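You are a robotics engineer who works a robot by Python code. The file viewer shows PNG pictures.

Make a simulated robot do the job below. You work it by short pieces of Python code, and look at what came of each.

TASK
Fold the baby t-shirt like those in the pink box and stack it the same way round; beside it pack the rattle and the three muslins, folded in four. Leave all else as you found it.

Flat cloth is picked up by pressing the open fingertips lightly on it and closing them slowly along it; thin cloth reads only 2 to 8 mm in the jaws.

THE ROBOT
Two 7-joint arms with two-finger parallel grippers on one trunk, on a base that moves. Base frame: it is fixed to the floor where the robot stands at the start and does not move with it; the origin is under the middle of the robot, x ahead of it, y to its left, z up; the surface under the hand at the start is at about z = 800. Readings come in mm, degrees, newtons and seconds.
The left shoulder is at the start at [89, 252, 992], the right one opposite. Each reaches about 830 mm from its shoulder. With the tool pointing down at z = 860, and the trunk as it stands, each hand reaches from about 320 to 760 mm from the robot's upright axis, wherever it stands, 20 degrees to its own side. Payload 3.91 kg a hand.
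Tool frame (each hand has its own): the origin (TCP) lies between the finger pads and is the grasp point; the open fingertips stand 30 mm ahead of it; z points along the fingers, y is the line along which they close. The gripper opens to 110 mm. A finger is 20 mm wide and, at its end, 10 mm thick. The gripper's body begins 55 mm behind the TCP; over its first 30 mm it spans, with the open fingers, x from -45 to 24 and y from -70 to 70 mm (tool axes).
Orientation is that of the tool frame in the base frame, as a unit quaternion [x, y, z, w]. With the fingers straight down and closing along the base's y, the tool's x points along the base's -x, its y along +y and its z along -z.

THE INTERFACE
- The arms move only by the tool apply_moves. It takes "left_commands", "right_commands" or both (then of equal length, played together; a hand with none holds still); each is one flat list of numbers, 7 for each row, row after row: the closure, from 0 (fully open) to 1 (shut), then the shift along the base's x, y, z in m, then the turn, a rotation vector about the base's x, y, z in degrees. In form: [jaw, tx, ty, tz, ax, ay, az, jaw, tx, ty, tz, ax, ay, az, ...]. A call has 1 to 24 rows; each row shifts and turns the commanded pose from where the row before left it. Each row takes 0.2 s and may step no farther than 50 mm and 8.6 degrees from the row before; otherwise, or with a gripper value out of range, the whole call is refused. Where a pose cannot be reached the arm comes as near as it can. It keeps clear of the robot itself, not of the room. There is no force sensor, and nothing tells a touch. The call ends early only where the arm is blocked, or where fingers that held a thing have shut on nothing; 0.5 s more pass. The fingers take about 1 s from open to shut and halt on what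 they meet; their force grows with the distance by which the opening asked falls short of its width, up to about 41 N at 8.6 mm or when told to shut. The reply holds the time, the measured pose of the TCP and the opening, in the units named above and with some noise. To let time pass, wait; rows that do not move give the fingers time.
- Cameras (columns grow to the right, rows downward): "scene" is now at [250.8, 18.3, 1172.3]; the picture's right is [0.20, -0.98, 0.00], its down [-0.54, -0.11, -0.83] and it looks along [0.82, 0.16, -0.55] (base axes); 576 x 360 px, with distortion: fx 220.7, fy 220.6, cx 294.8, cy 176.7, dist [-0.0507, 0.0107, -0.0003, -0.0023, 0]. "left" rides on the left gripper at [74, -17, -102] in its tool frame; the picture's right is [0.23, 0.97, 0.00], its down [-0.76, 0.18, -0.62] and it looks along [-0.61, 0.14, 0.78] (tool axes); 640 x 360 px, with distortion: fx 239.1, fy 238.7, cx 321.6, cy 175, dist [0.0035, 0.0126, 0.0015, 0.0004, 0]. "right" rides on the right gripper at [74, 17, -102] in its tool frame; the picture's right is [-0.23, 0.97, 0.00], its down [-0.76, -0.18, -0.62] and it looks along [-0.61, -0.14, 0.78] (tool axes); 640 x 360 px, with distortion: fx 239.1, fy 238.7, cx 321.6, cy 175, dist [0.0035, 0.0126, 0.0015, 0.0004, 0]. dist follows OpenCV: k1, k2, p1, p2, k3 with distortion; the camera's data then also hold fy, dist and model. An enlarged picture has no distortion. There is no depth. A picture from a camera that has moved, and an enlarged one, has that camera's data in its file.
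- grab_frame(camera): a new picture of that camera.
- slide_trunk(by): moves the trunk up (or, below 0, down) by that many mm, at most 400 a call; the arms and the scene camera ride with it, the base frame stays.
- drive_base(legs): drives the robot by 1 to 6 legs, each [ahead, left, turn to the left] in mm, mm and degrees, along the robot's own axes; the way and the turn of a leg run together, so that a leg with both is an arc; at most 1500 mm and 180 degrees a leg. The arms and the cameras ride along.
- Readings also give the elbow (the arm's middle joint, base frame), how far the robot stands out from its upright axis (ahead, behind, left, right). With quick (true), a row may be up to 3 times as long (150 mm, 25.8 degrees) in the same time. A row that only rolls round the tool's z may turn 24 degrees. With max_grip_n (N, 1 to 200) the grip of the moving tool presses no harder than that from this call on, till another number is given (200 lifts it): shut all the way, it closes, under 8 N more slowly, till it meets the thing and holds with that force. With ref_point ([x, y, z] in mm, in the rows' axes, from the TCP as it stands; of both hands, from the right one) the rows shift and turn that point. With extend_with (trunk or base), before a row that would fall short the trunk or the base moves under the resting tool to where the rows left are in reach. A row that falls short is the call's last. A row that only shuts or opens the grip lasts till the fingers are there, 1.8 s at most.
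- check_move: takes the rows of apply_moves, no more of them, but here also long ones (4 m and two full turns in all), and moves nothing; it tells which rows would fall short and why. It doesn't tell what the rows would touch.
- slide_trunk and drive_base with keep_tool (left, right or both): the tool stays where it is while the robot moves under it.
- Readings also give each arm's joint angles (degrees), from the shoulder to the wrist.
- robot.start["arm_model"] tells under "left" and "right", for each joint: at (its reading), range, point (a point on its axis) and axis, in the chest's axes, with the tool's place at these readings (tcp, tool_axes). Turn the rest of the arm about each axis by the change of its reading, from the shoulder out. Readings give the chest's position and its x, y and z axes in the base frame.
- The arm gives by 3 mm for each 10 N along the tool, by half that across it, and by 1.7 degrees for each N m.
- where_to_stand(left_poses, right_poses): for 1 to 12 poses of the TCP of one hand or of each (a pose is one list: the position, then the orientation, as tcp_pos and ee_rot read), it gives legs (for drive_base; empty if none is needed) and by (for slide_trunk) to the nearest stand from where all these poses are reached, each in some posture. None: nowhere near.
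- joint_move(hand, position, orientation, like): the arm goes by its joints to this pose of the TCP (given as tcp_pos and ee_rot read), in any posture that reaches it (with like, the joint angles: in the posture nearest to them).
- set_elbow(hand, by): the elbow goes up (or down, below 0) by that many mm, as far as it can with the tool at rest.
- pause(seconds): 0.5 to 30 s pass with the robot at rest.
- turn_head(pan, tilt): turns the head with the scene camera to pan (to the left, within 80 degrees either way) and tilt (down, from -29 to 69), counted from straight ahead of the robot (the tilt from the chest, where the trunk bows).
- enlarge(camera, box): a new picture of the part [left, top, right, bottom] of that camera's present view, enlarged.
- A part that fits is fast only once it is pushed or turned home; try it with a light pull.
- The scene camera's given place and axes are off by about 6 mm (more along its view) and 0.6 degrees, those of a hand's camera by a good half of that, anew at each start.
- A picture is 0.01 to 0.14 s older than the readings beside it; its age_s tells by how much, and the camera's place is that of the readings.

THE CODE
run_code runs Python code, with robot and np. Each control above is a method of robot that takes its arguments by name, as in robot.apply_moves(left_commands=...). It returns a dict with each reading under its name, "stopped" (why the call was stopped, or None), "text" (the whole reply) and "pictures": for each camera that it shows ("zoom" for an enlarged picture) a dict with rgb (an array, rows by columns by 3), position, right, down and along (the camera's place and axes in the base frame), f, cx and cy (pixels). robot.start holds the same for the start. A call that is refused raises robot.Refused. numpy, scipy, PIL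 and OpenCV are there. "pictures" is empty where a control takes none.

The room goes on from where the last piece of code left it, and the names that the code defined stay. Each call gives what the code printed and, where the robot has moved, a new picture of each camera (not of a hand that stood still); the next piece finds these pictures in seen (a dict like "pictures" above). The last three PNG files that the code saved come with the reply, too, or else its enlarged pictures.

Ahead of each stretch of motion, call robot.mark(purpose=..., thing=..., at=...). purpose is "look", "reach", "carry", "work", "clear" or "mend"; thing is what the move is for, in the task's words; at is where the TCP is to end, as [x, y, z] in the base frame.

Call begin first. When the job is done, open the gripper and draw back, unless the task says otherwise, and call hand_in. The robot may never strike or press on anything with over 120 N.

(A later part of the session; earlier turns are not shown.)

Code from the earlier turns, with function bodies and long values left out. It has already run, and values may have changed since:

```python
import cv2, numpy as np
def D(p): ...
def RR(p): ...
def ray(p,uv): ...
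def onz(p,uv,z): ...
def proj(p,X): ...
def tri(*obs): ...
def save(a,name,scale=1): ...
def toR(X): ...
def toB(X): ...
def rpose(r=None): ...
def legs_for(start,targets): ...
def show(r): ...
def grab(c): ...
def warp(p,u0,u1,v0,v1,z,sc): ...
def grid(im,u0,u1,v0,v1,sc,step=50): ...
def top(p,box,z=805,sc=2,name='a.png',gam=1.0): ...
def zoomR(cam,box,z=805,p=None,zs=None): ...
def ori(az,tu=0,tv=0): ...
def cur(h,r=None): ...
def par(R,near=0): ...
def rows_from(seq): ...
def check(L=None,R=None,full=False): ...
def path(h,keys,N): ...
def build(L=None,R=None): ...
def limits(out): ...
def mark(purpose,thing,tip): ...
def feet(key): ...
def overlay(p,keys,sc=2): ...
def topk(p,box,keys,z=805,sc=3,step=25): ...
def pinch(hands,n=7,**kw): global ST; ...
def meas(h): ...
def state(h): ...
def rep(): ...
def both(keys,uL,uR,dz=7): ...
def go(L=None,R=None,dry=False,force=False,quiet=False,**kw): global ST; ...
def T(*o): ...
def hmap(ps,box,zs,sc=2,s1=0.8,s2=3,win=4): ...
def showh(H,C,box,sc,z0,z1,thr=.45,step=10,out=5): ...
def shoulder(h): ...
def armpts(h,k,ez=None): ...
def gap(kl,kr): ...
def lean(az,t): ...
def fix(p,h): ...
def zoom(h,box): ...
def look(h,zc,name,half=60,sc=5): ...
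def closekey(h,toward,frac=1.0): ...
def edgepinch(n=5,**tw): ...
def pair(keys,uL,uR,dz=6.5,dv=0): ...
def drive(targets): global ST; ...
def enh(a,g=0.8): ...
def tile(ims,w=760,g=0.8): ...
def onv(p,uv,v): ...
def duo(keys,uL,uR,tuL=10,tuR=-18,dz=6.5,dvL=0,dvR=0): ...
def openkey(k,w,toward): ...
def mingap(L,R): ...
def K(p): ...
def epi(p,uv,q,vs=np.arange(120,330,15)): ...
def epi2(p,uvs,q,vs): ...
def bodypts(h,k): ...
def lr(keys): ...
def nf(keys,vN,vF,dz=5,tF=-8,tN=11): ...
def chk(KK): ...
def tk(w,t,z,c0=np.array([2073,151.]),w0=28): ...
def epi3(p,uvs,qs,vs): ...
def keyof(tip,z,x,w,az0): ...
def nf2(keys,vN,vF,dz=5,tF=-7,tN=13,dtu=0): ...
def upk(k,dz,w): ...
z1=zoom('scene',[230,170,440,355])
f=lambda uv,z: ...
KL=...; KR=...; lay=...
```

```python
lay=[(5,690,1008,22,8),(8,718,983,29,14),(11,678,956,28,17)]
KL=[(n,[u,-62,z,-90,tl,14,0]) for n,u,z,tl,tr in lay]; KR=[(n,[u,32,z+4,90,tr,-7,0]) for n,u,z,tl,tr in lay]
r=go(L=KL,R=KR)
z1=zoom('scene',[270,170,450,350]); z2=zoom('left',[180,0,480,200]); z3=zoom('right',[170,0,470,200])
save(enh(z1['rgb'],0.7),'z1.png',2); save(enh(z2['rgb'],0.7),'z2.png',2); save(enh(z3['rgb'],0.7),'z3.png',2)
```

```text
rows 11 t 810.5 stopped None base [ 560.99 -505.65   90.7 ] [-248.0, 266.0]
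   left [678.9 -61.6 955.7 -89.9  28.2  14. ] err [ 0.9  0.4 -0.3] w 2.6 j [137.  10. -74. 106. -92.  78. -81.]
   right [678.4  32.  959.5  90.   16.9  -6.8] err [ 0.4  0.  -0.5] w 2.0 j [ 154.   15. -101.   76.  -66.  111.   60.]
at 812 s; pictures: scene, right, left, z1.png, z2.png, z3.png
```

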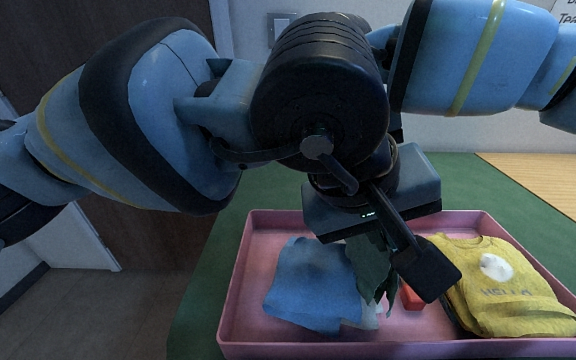

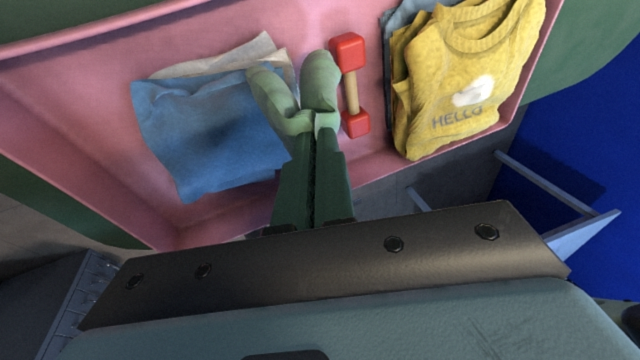

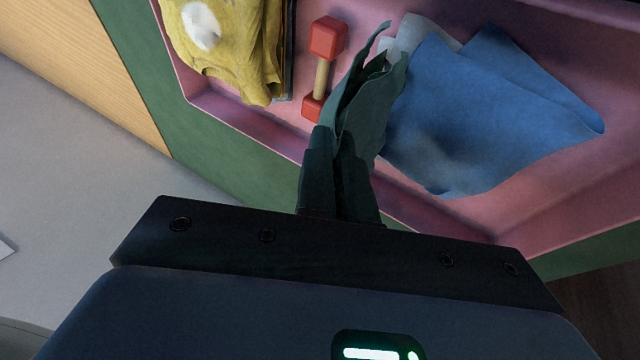

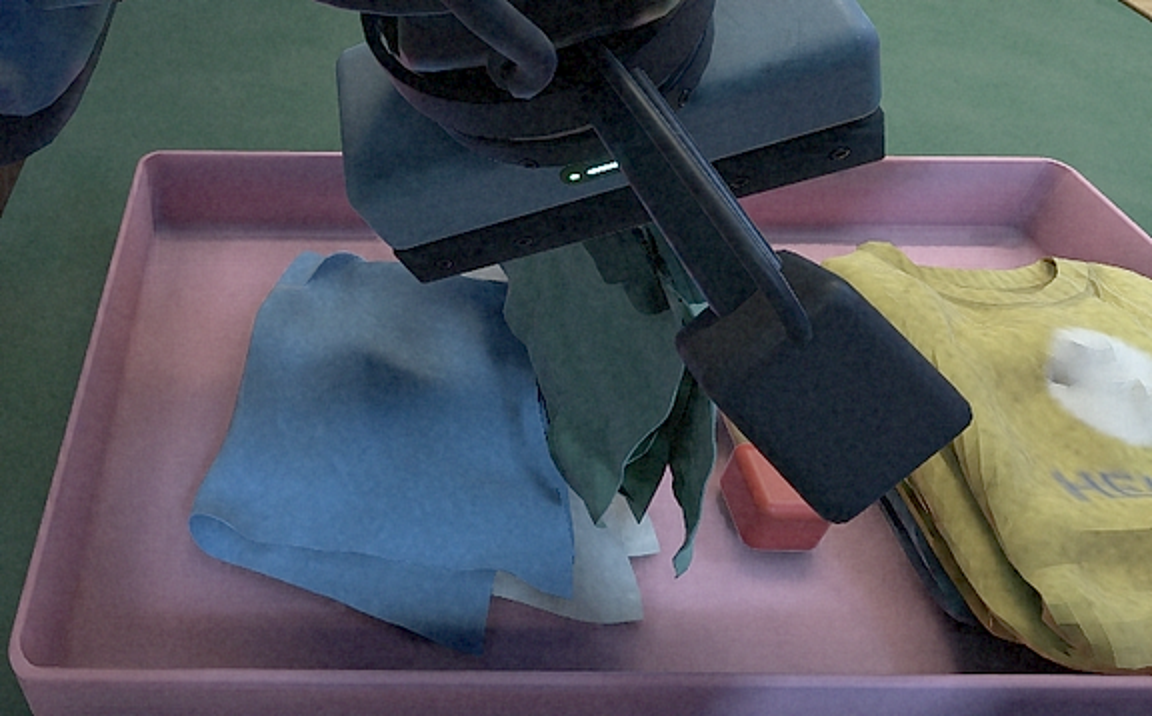

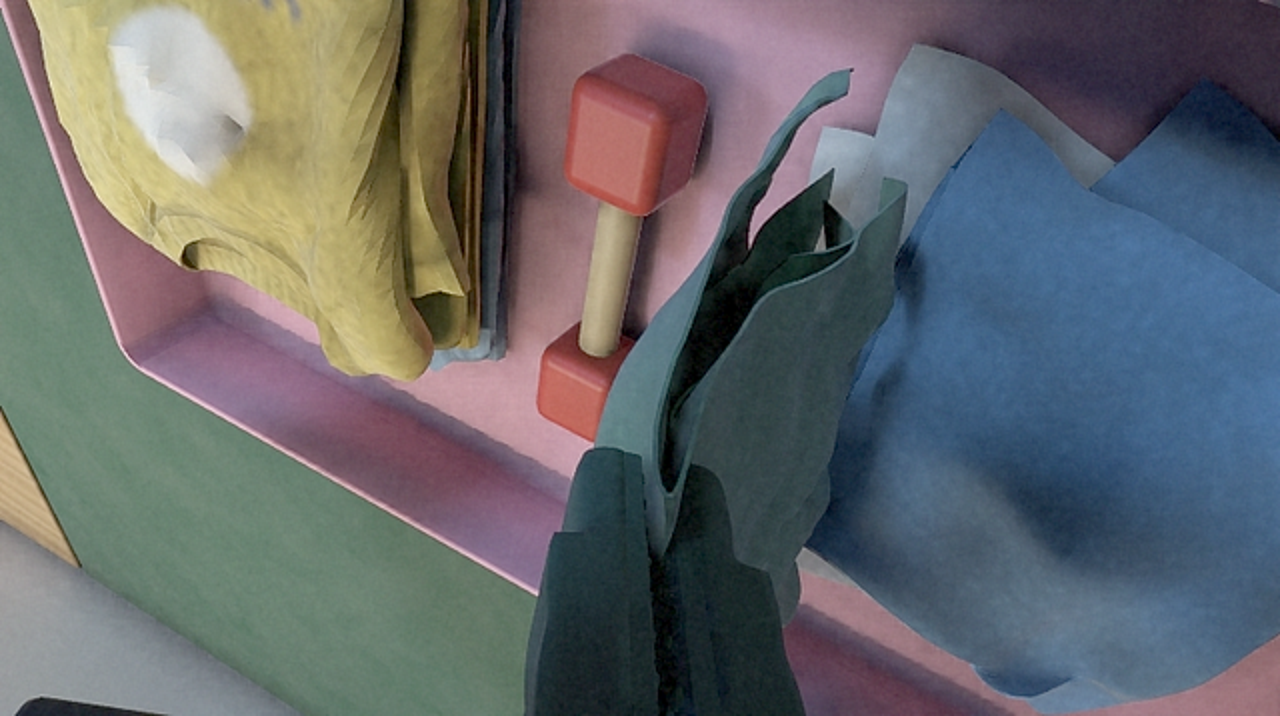

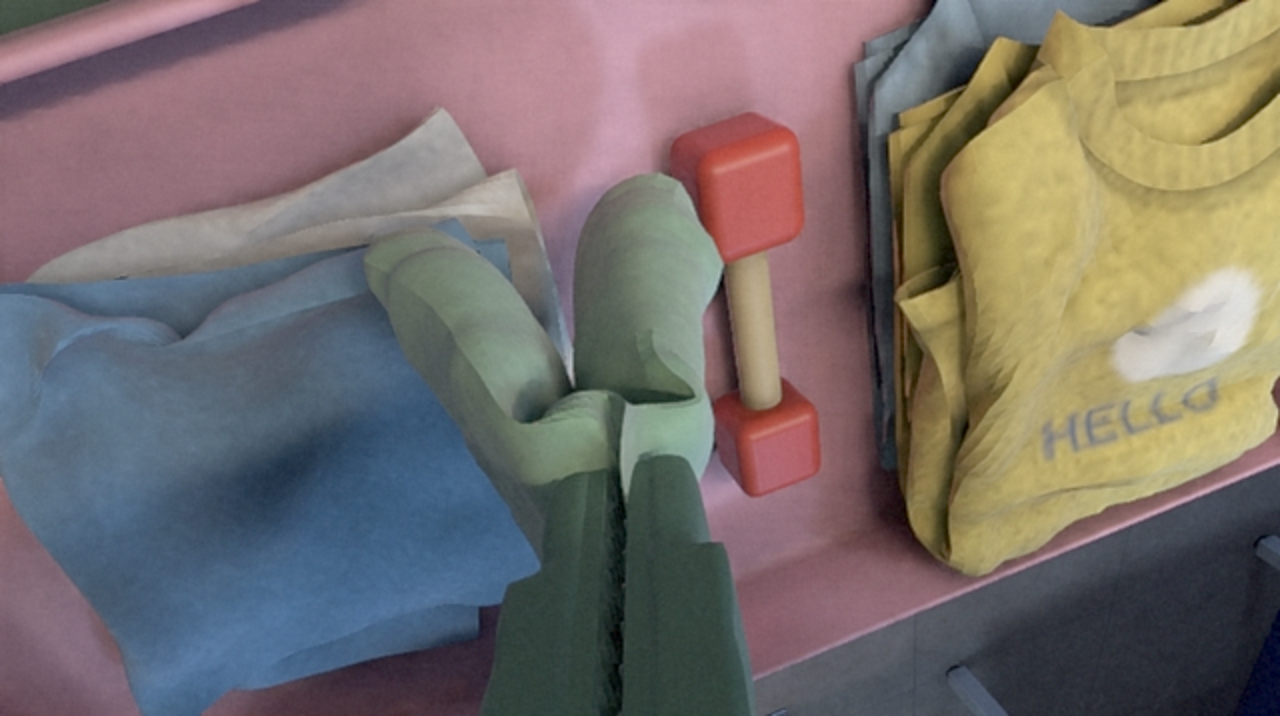

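```python
for z in (850,840,830): print(z, np.round(toR(onz(z3,(385/2,245/2),z))), np.round(toR(onz(z3,(650/2,178/2),z))))
print(T((z1,(596,526),2),(z2,(883,179),2)), T((z1,(676,577),2),(z2,(852,70),2)))
z4=zoom('right',[235,40,315,100]); save(enh(z4['rgb'],0.7),'z4.png',2)
z5=zoom('scene',[330,230,400,290]); save(enh(z5['rgb'],0.5),'z5.png',2)
```

```text
850 [652.  52. 850.] [721.  47. 850.]
840 [651.  49. 840.] [724.  44. 840.]
830 [651.  46. 830.] [727.  40. 830.]
(array([685.08, -59.01, 792.61]), array([4.6, 4.6])) (array([695.95, -95.04, 832.16]), array([2.1, 2.1]))
at 813 s; pictures: z4.png, z5.png
```

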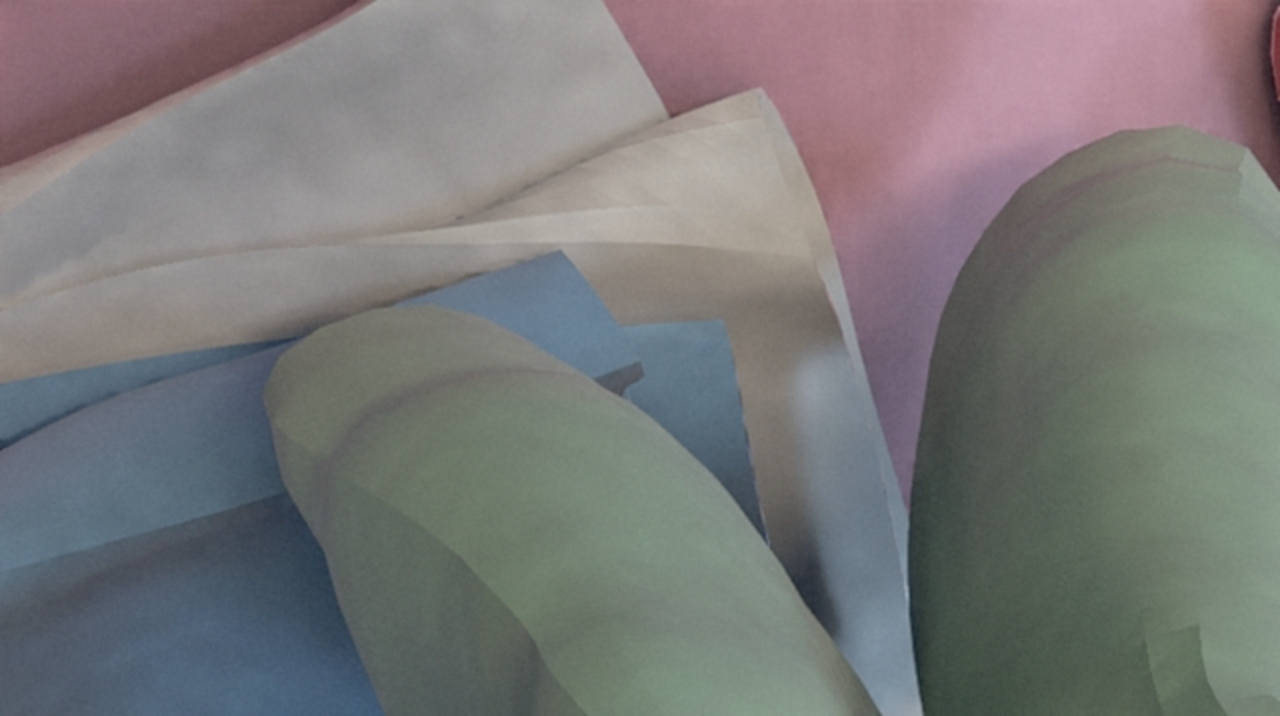

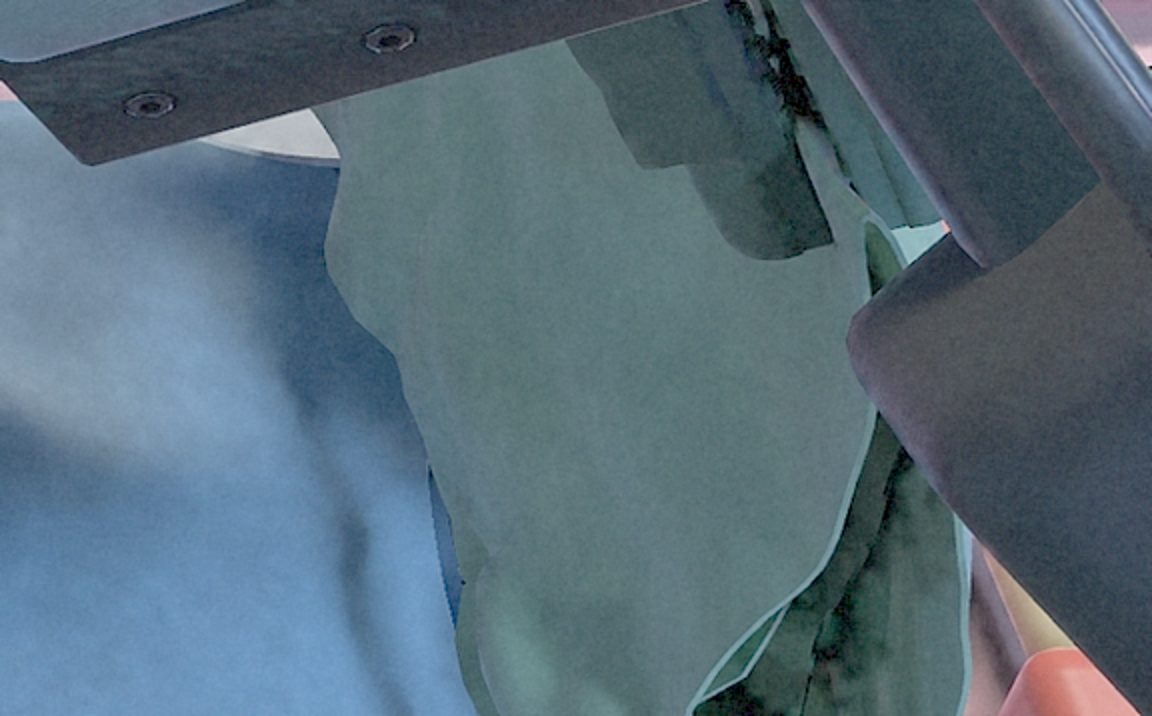

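```python
lay=[(3,636,926,27,19),(6,592,888,26,22),(9,548,854,25,23)]
KL=[(n,[u,-62,z,-90,tl,14,0]) for n,u,z,tl,tr in lay]; KR=[(n,[u,32,z+6,90,tr,-7,0]) for n,u,z,tl,tr in lay]
print(mingap(KL,KR))
r=go(L=KL,R=KR)
z1=zoom('scene',[240,190,440,350]); z2=zoom('left',[140,0,440,200]); z3=zoom('right',[240,0,540,200])
save(enh(z1['rgb'],0.7),'z1.png',2); save(enh(z2['rgb'],0.7),'z2.png',2); save(enh(z3['rgb'],0.7),'z3.png',2)
```

```text
(25, 'body', 'fore', 0)
rows 9 t 815.8 stopped None base [ 561.09 -505.63   90.7 ] [-248.0, 266.0]
   left [548.9 -62.2 853.5 -90.1  25.2  14. ] err [ 0.9 -0.2 -0.5] w 2.6 j [126.  33. -79. 127. -99.  74. -86.]
   right [548.9  31.9 860.1  89.8  22.9  -6.8] err [ 0.9 -0.1  0.1] w 2.0 j [ 144.  -10. -107.   57.  -68.  107.   64.]
at 816 s; pictures: scene, right, left, z1.png, z2.png, z3.png
```

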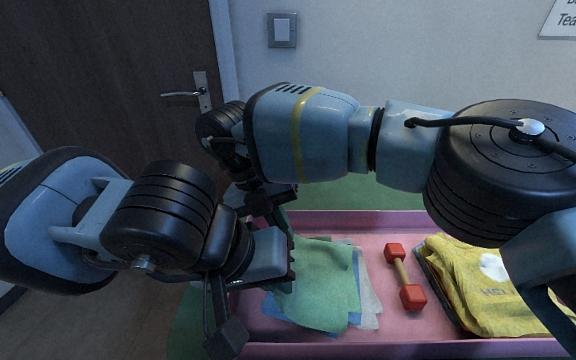

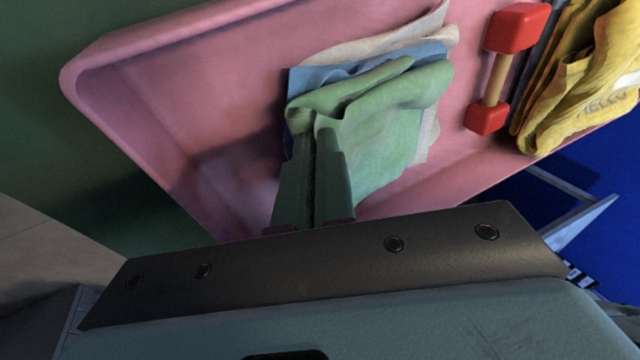

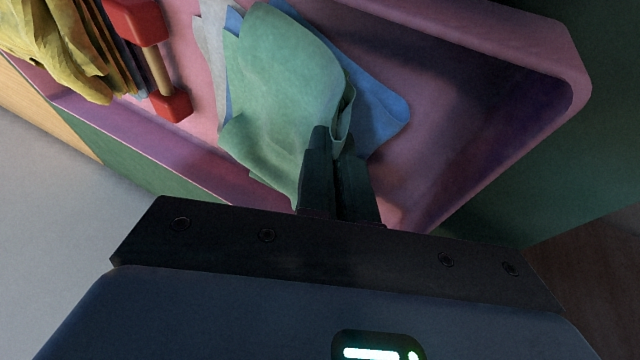

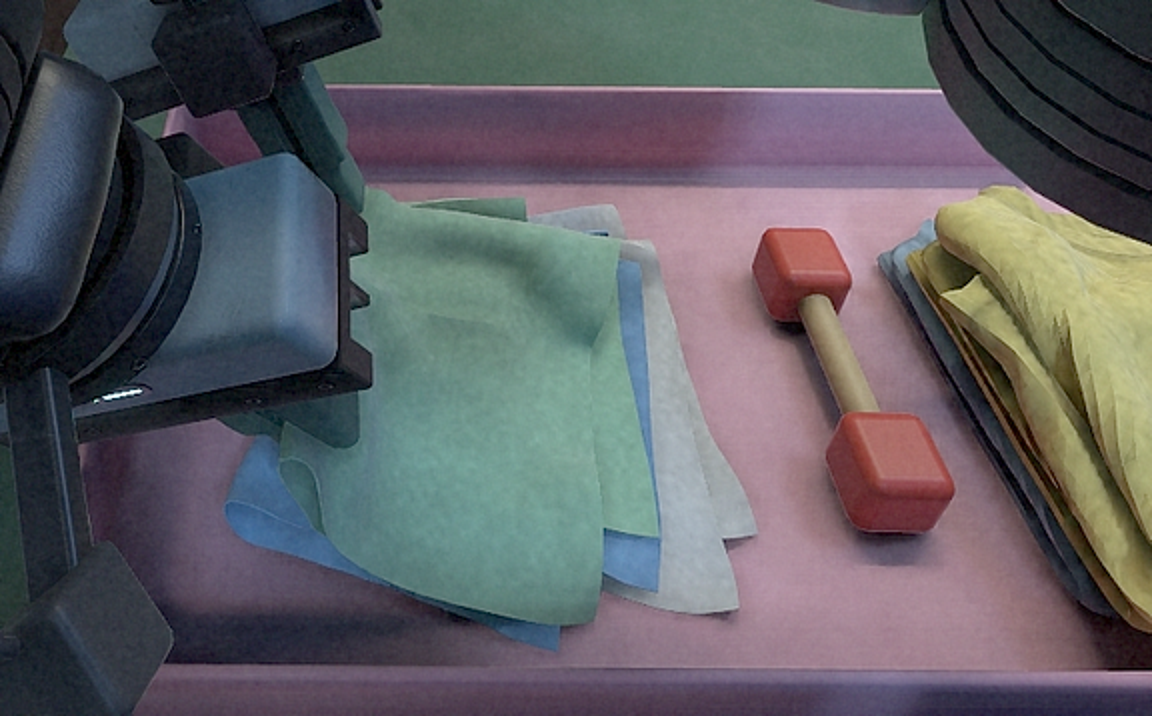

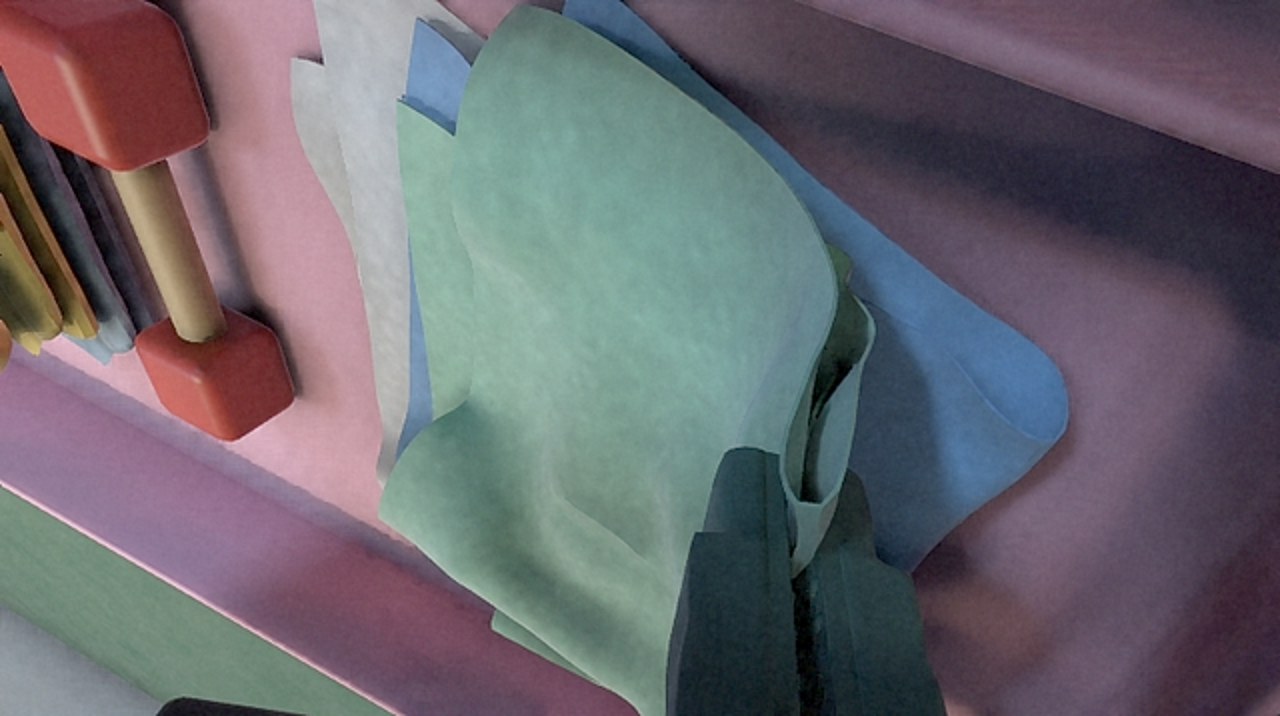

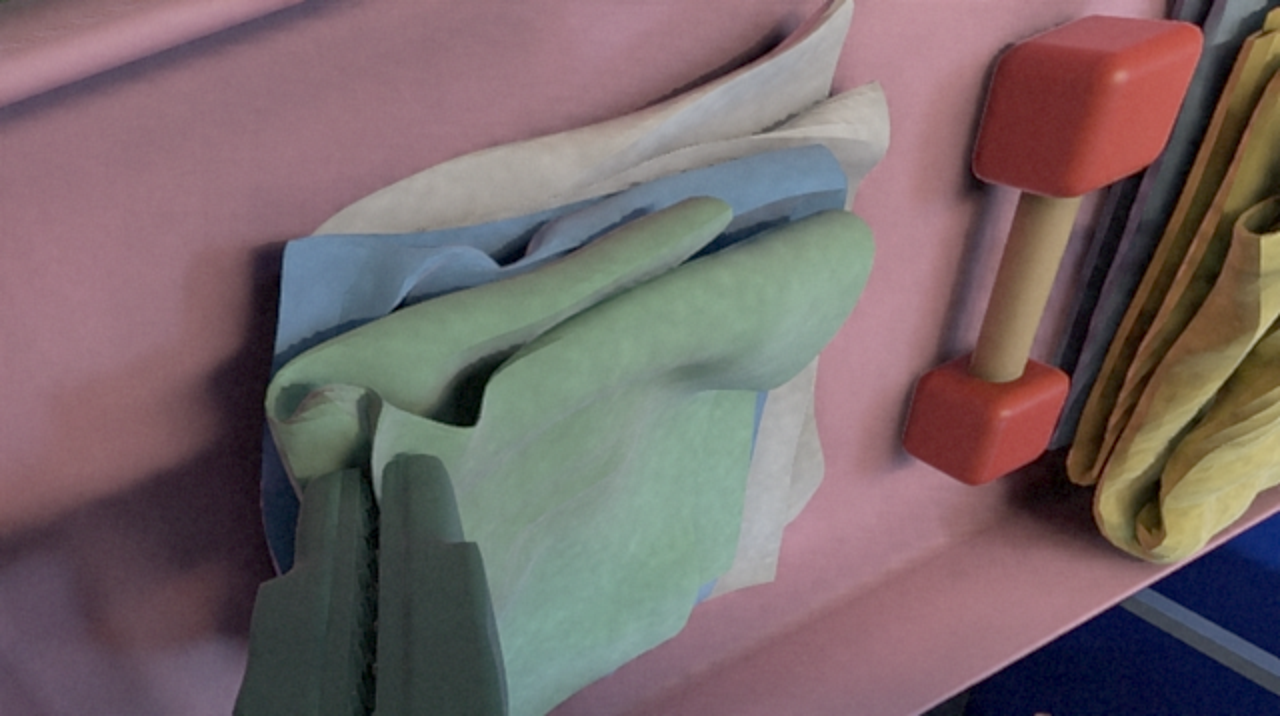

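```python
r=go(L=[(2,[538,-62,842,-90,25,14,0])],R=[(2,[538,32,852,90,23,-7,0])],quiet=True)
mark('clear','three muslins',[470,-100,990])
KL=[(2,[537,-62,843,-90,25,14,20]),(5,[518,-70,880,-90,24,14,24]),(11,[455,-105,995,-85,12,12,30])]
KR=[(2,[537,32,853,90,23,-7,20]),(5,[523,38,888,90,21,-8,24]),(11,[610,90,1000,90,2,-8,30])]
print(mingap(KL,KR))
r=go(L=KL,R=KR)
z1=zoom('scene',[240,205,440,350]); save(enh(z1['rgb'],0.7),'z1.png',2)
top(z1,(480,780,-140,110),z=832,sc=3,name='a.png',gam=0.8);
z2=zoom('left',[150,0,330,160]); z3=zoom('right',[240,20,420,180])
save(np.hstack([enh(z2['rgb'],0.7),enh(z3['rgb'],0.7)]),'z2.png',1.3)
```

```text
(27, 'body', 'fore', 4)
NOT MOVED 11 {'left': (27.6, 2.8), 'right': (33.0, 4.1)} right hand would fall short: row 3, 4, 5 (row 3: the arm would meet the robot's body; short by 8.0 mm and 0.0 degrees; another posture of the arm reaches the last pose; with extend_with the robot looks for a place from which the rows are in reach)
Traceback (most recent call last):
  File "code294", line 6, in <module>
    r=go(L=KL,R=KR)
  File "code26", line 15, in go
    if not dry: raise RuntimeError('path refused by my check')
                ^^^^^^^^^^^^^^^^^^^^^^^^^^^^^^^^^^^^^^^^^^^^^^
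RuntimeError: path refused by my check
at 817 s; pictures: scene, right, left
```

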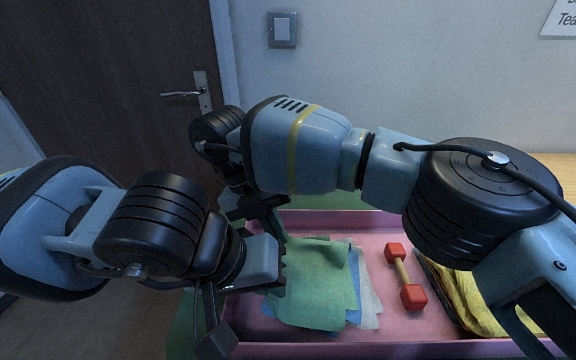

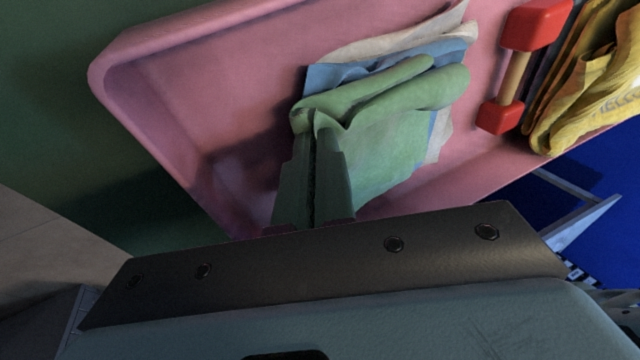

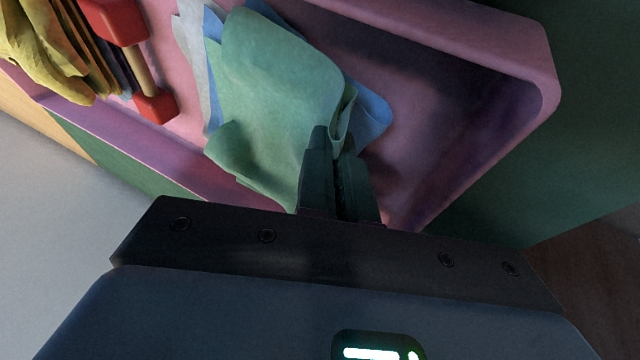

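```python
KL=[(2,[537,-62,843,-90,25,14,20]),(5,[518,-70,880,-90,23,14,24]),(11,[455,-105,995,-85,12,12,30])]
KR=[(2,[537,32,853,90,22,-7,20]),(5,[531,39,888,90,16,-8,24]),(11,[610,90,1000,90,2,-8,30])]
print(mingap(KL,KR))
r=go(L=KL,R=KR)
z1=zoom('scene',[240,205,440,350]); save(enh(z1['rgb'],0.7),'z1.png',2)
top(z1,(480,780,-140,110),z=832,sc=3,name='a.png',gam=0.8);
z2=zoom('left',[150,0,330,160]); z3=zoom('right',[240,20,420,180])
save(np.hstack([enh(z2['rgb'],0.7),enh(z3['rgb'],0.7)]),'z2.png',1.3)
```

```text
(29, 'body', 'body', 0)
rows 11 t 820.0 stopped None base [ 560.99 -505.65   90.7 ] [-248.0, 266.0]
   left [ 455.4 -104.7  995.   -85.2   12.2   11.9] err [0.4 0.3 0. ] w 27.9 j [146.  39. -69. 123. -69.  96. -86.]
   right [ 611.    90.3 1000.3   90.1    1.9   -8.1] err [1.  0.3 0.3] w 29.9 j [151.   2. -94.  44. -66. 113.  46.]
at 820 s; pictures: scene, right, left, z1.png, a.png, z2.png
```

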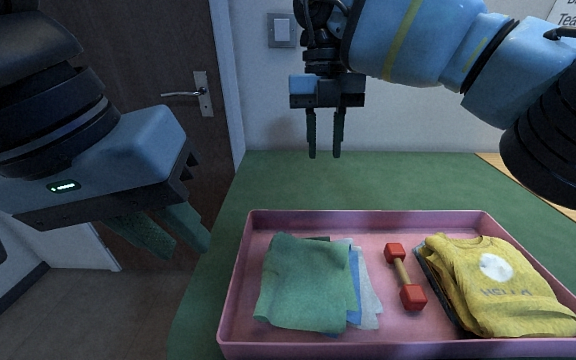

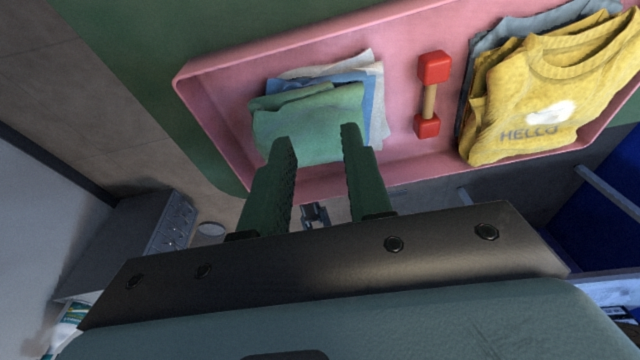

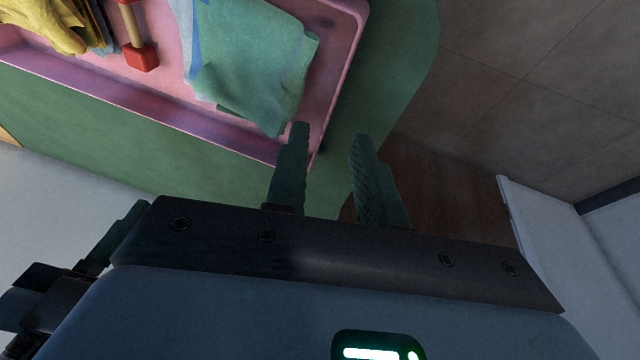

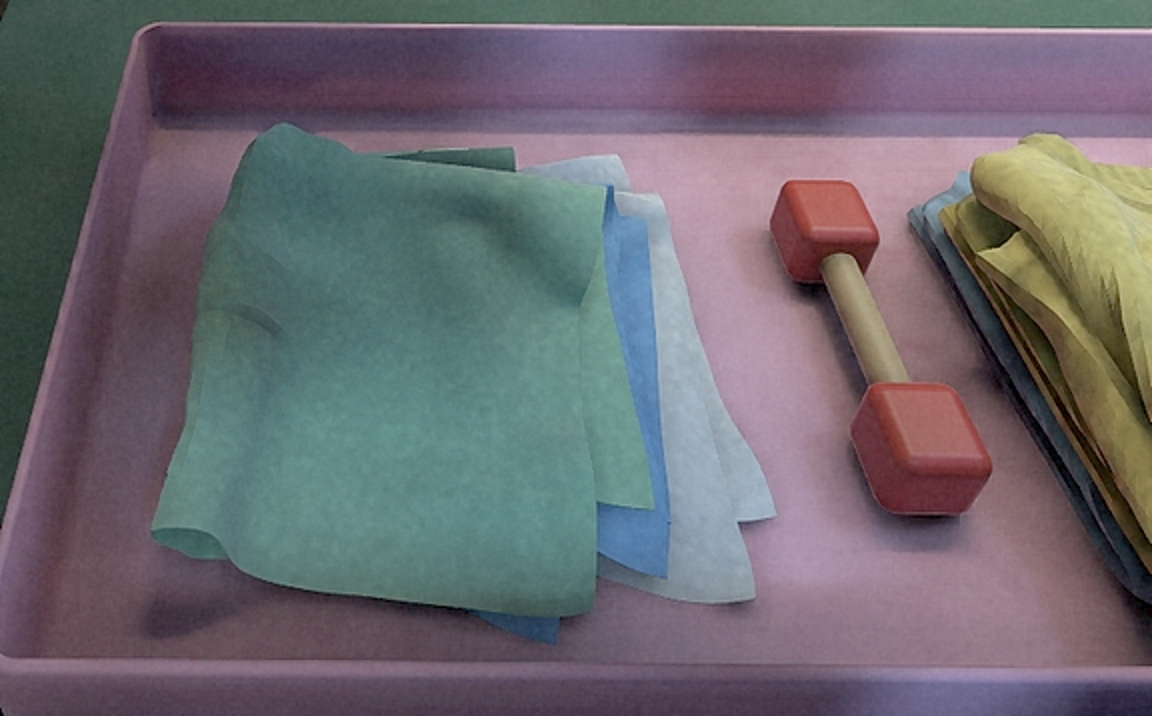

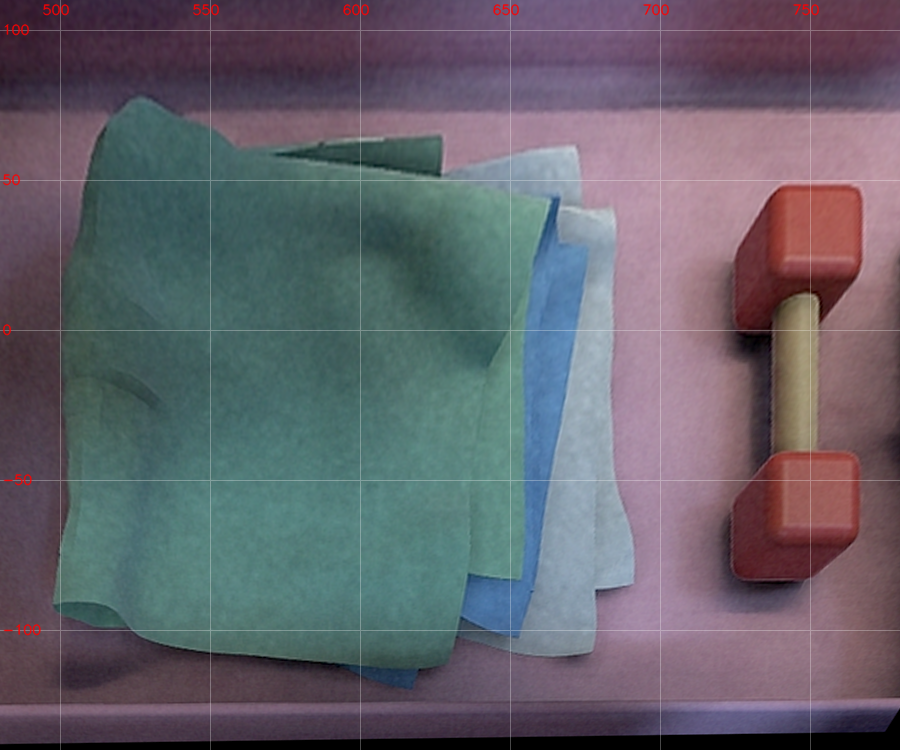

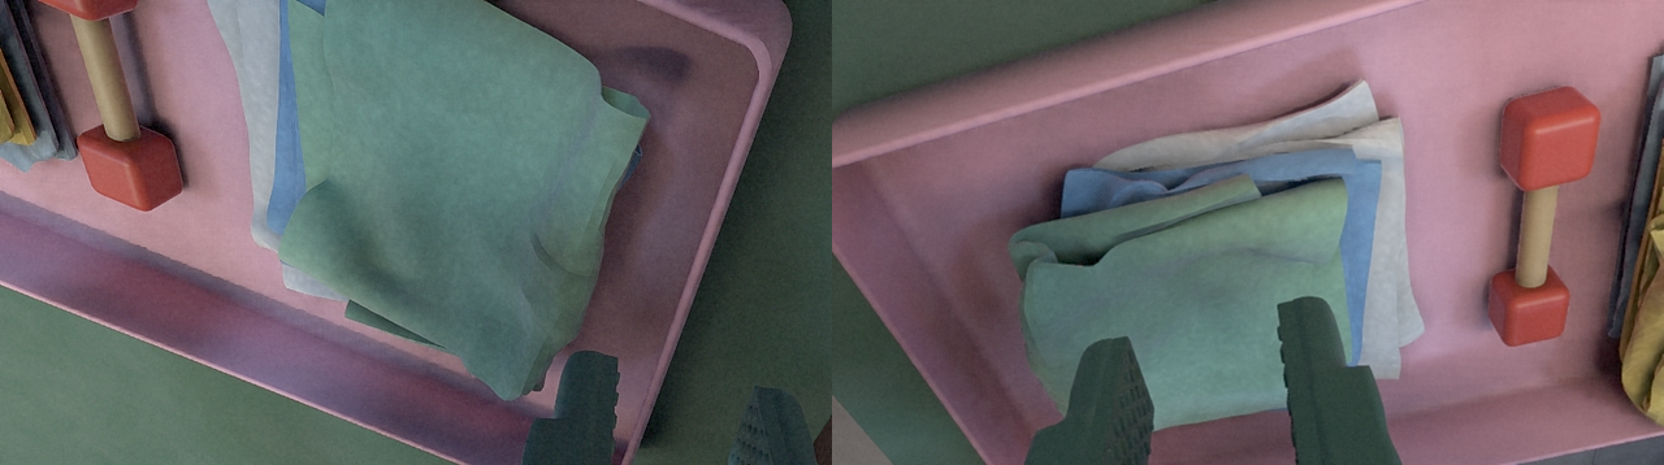

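```python
mark('clear','three muslins',[790,-120,1060])
KL=[(8,[370,-130,1050,-80,10,12,110])]
KR=[(8,[790,-110,1060,100,-6,8,110])]
print(mingap(KL,KR))
r=go(L=KL,R=KR)
robot.pause(seconds=1.0)
z1=zoom('scene',[205,195,576,360]); save(enh(z1['rgb'],0.75),'z1.png',2.2)
top(z1,(450,1010,-150,130),z=845,sc=2.2,name='a.png',gam=0.8);
pr=grab('right'); save(enh(pr['rgb'],0.8),'r.png',2)
```

```text
(144, 'body', 'body', 1)
rows 8 t 822.1 stopped None base [ 560.97 -505.55   90.7 ] [-248.0, 266.0]
   left [ 371.  -129.8 1049.9  -80.1    9.9   12.2] err [ 1.   0.2 -0.1] w 110.0 j [152.  50. -63. 122. -58. 106. -89.]
   right [ 790.6 -109.8 1060.7  100.1   -5.9    8.1] err [0.6 0.2 0.7] w 110.0 j [164.  54. -79. 115. -55. 107.  61.]
at 823 s; pictures: scene, right, left, z1.png, a.png, r.png
```

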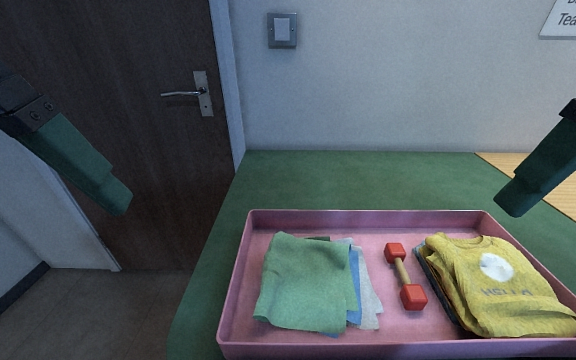

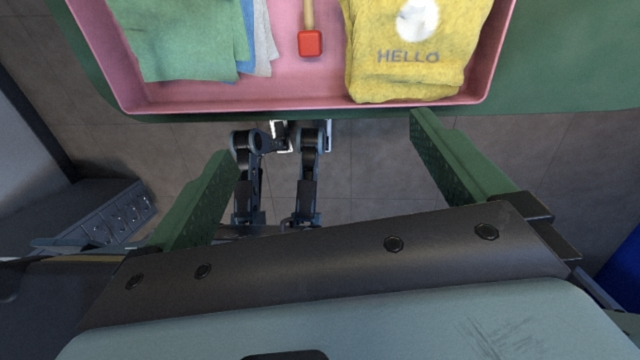

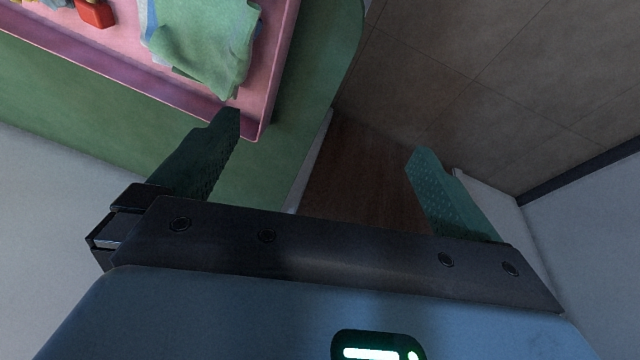

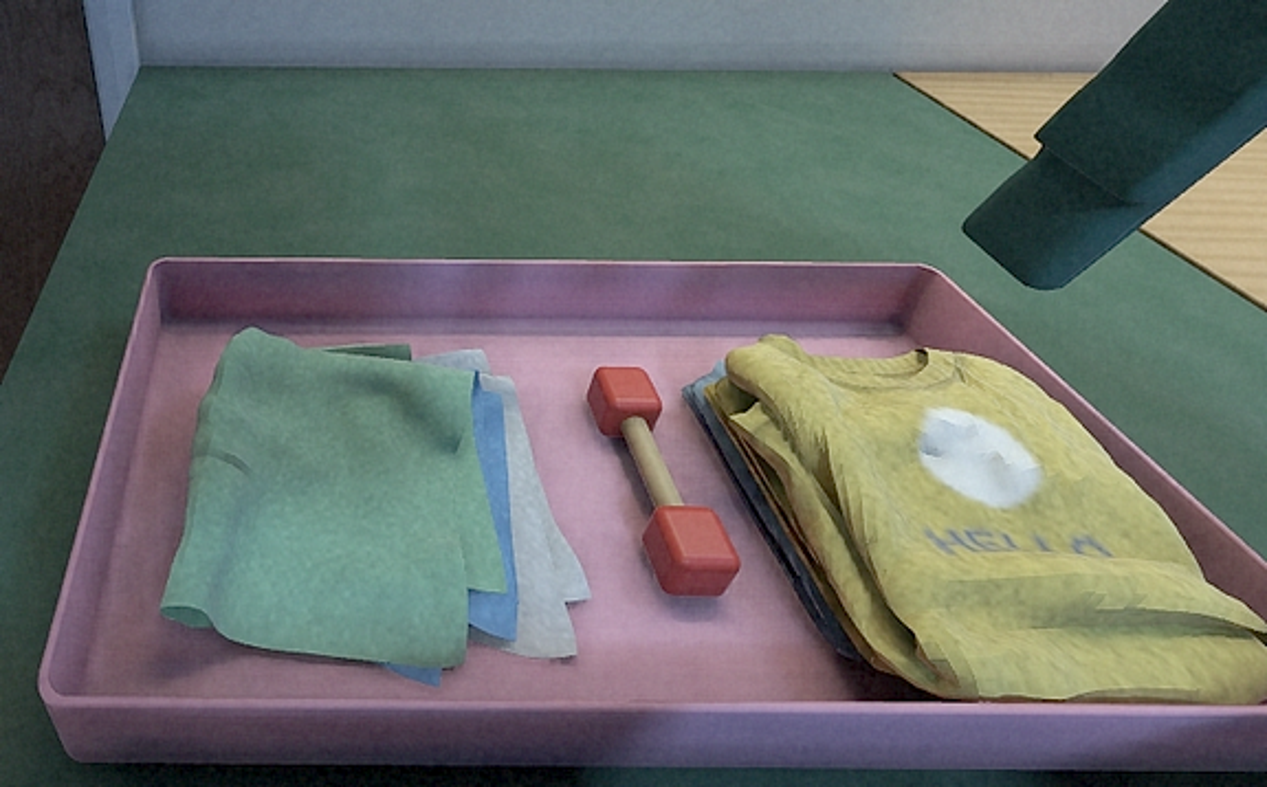

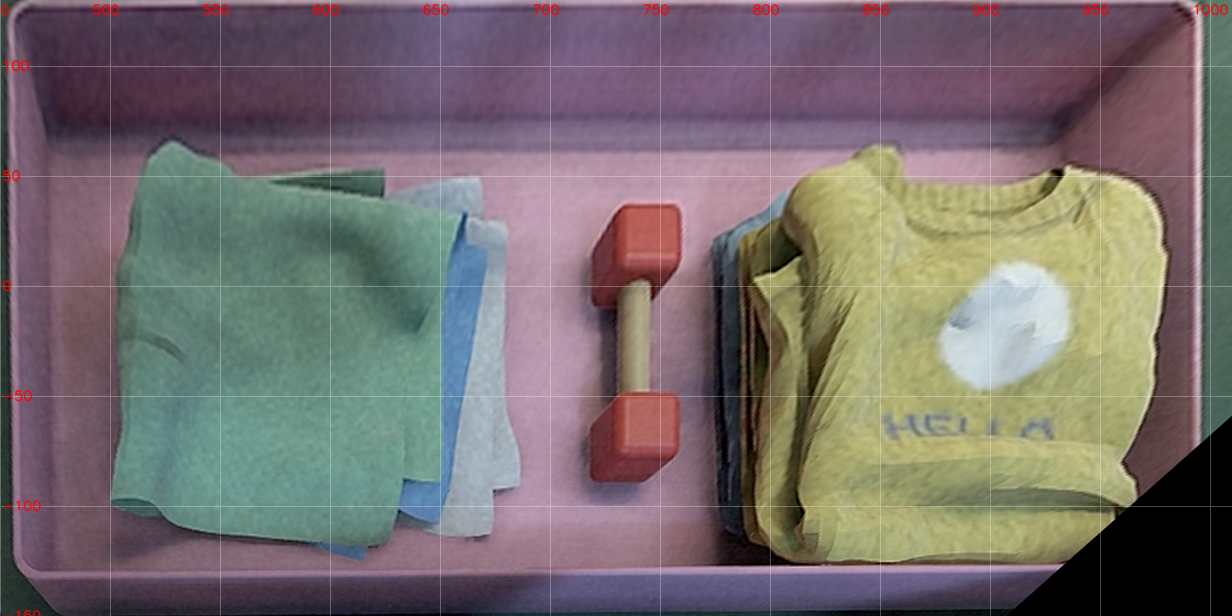

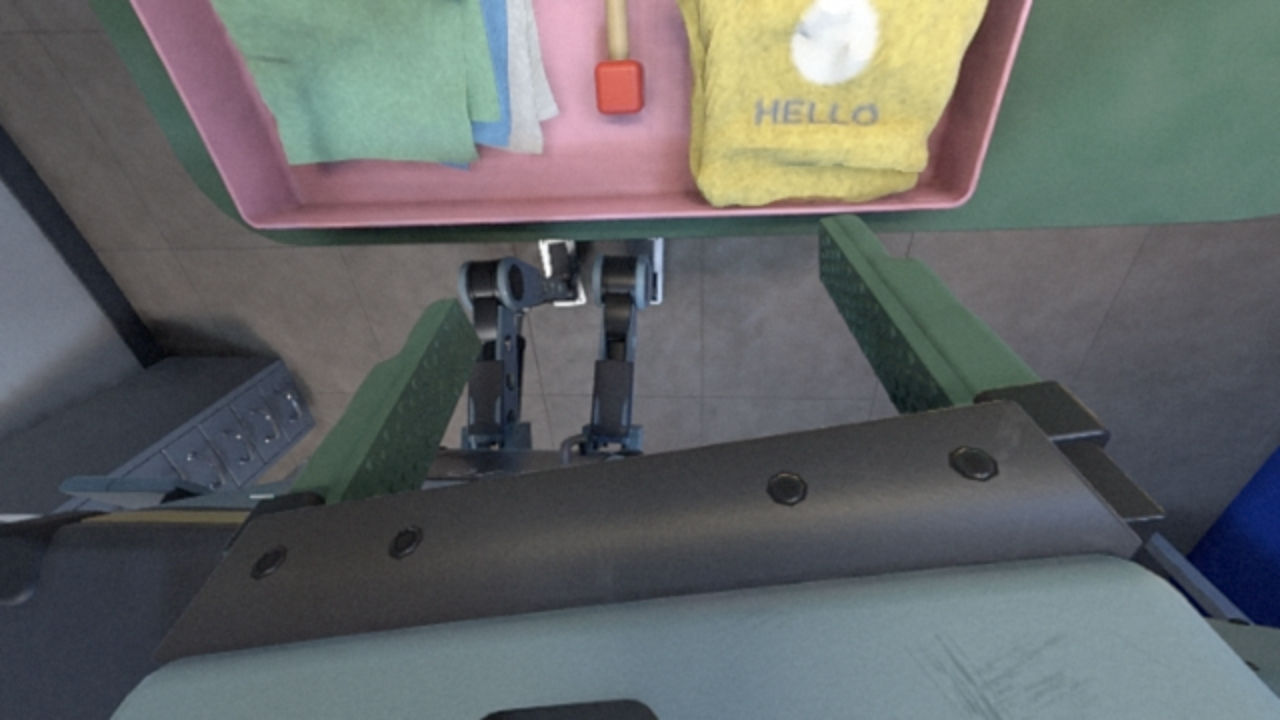

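Request:
hand_in()

```text
Handed in.
```

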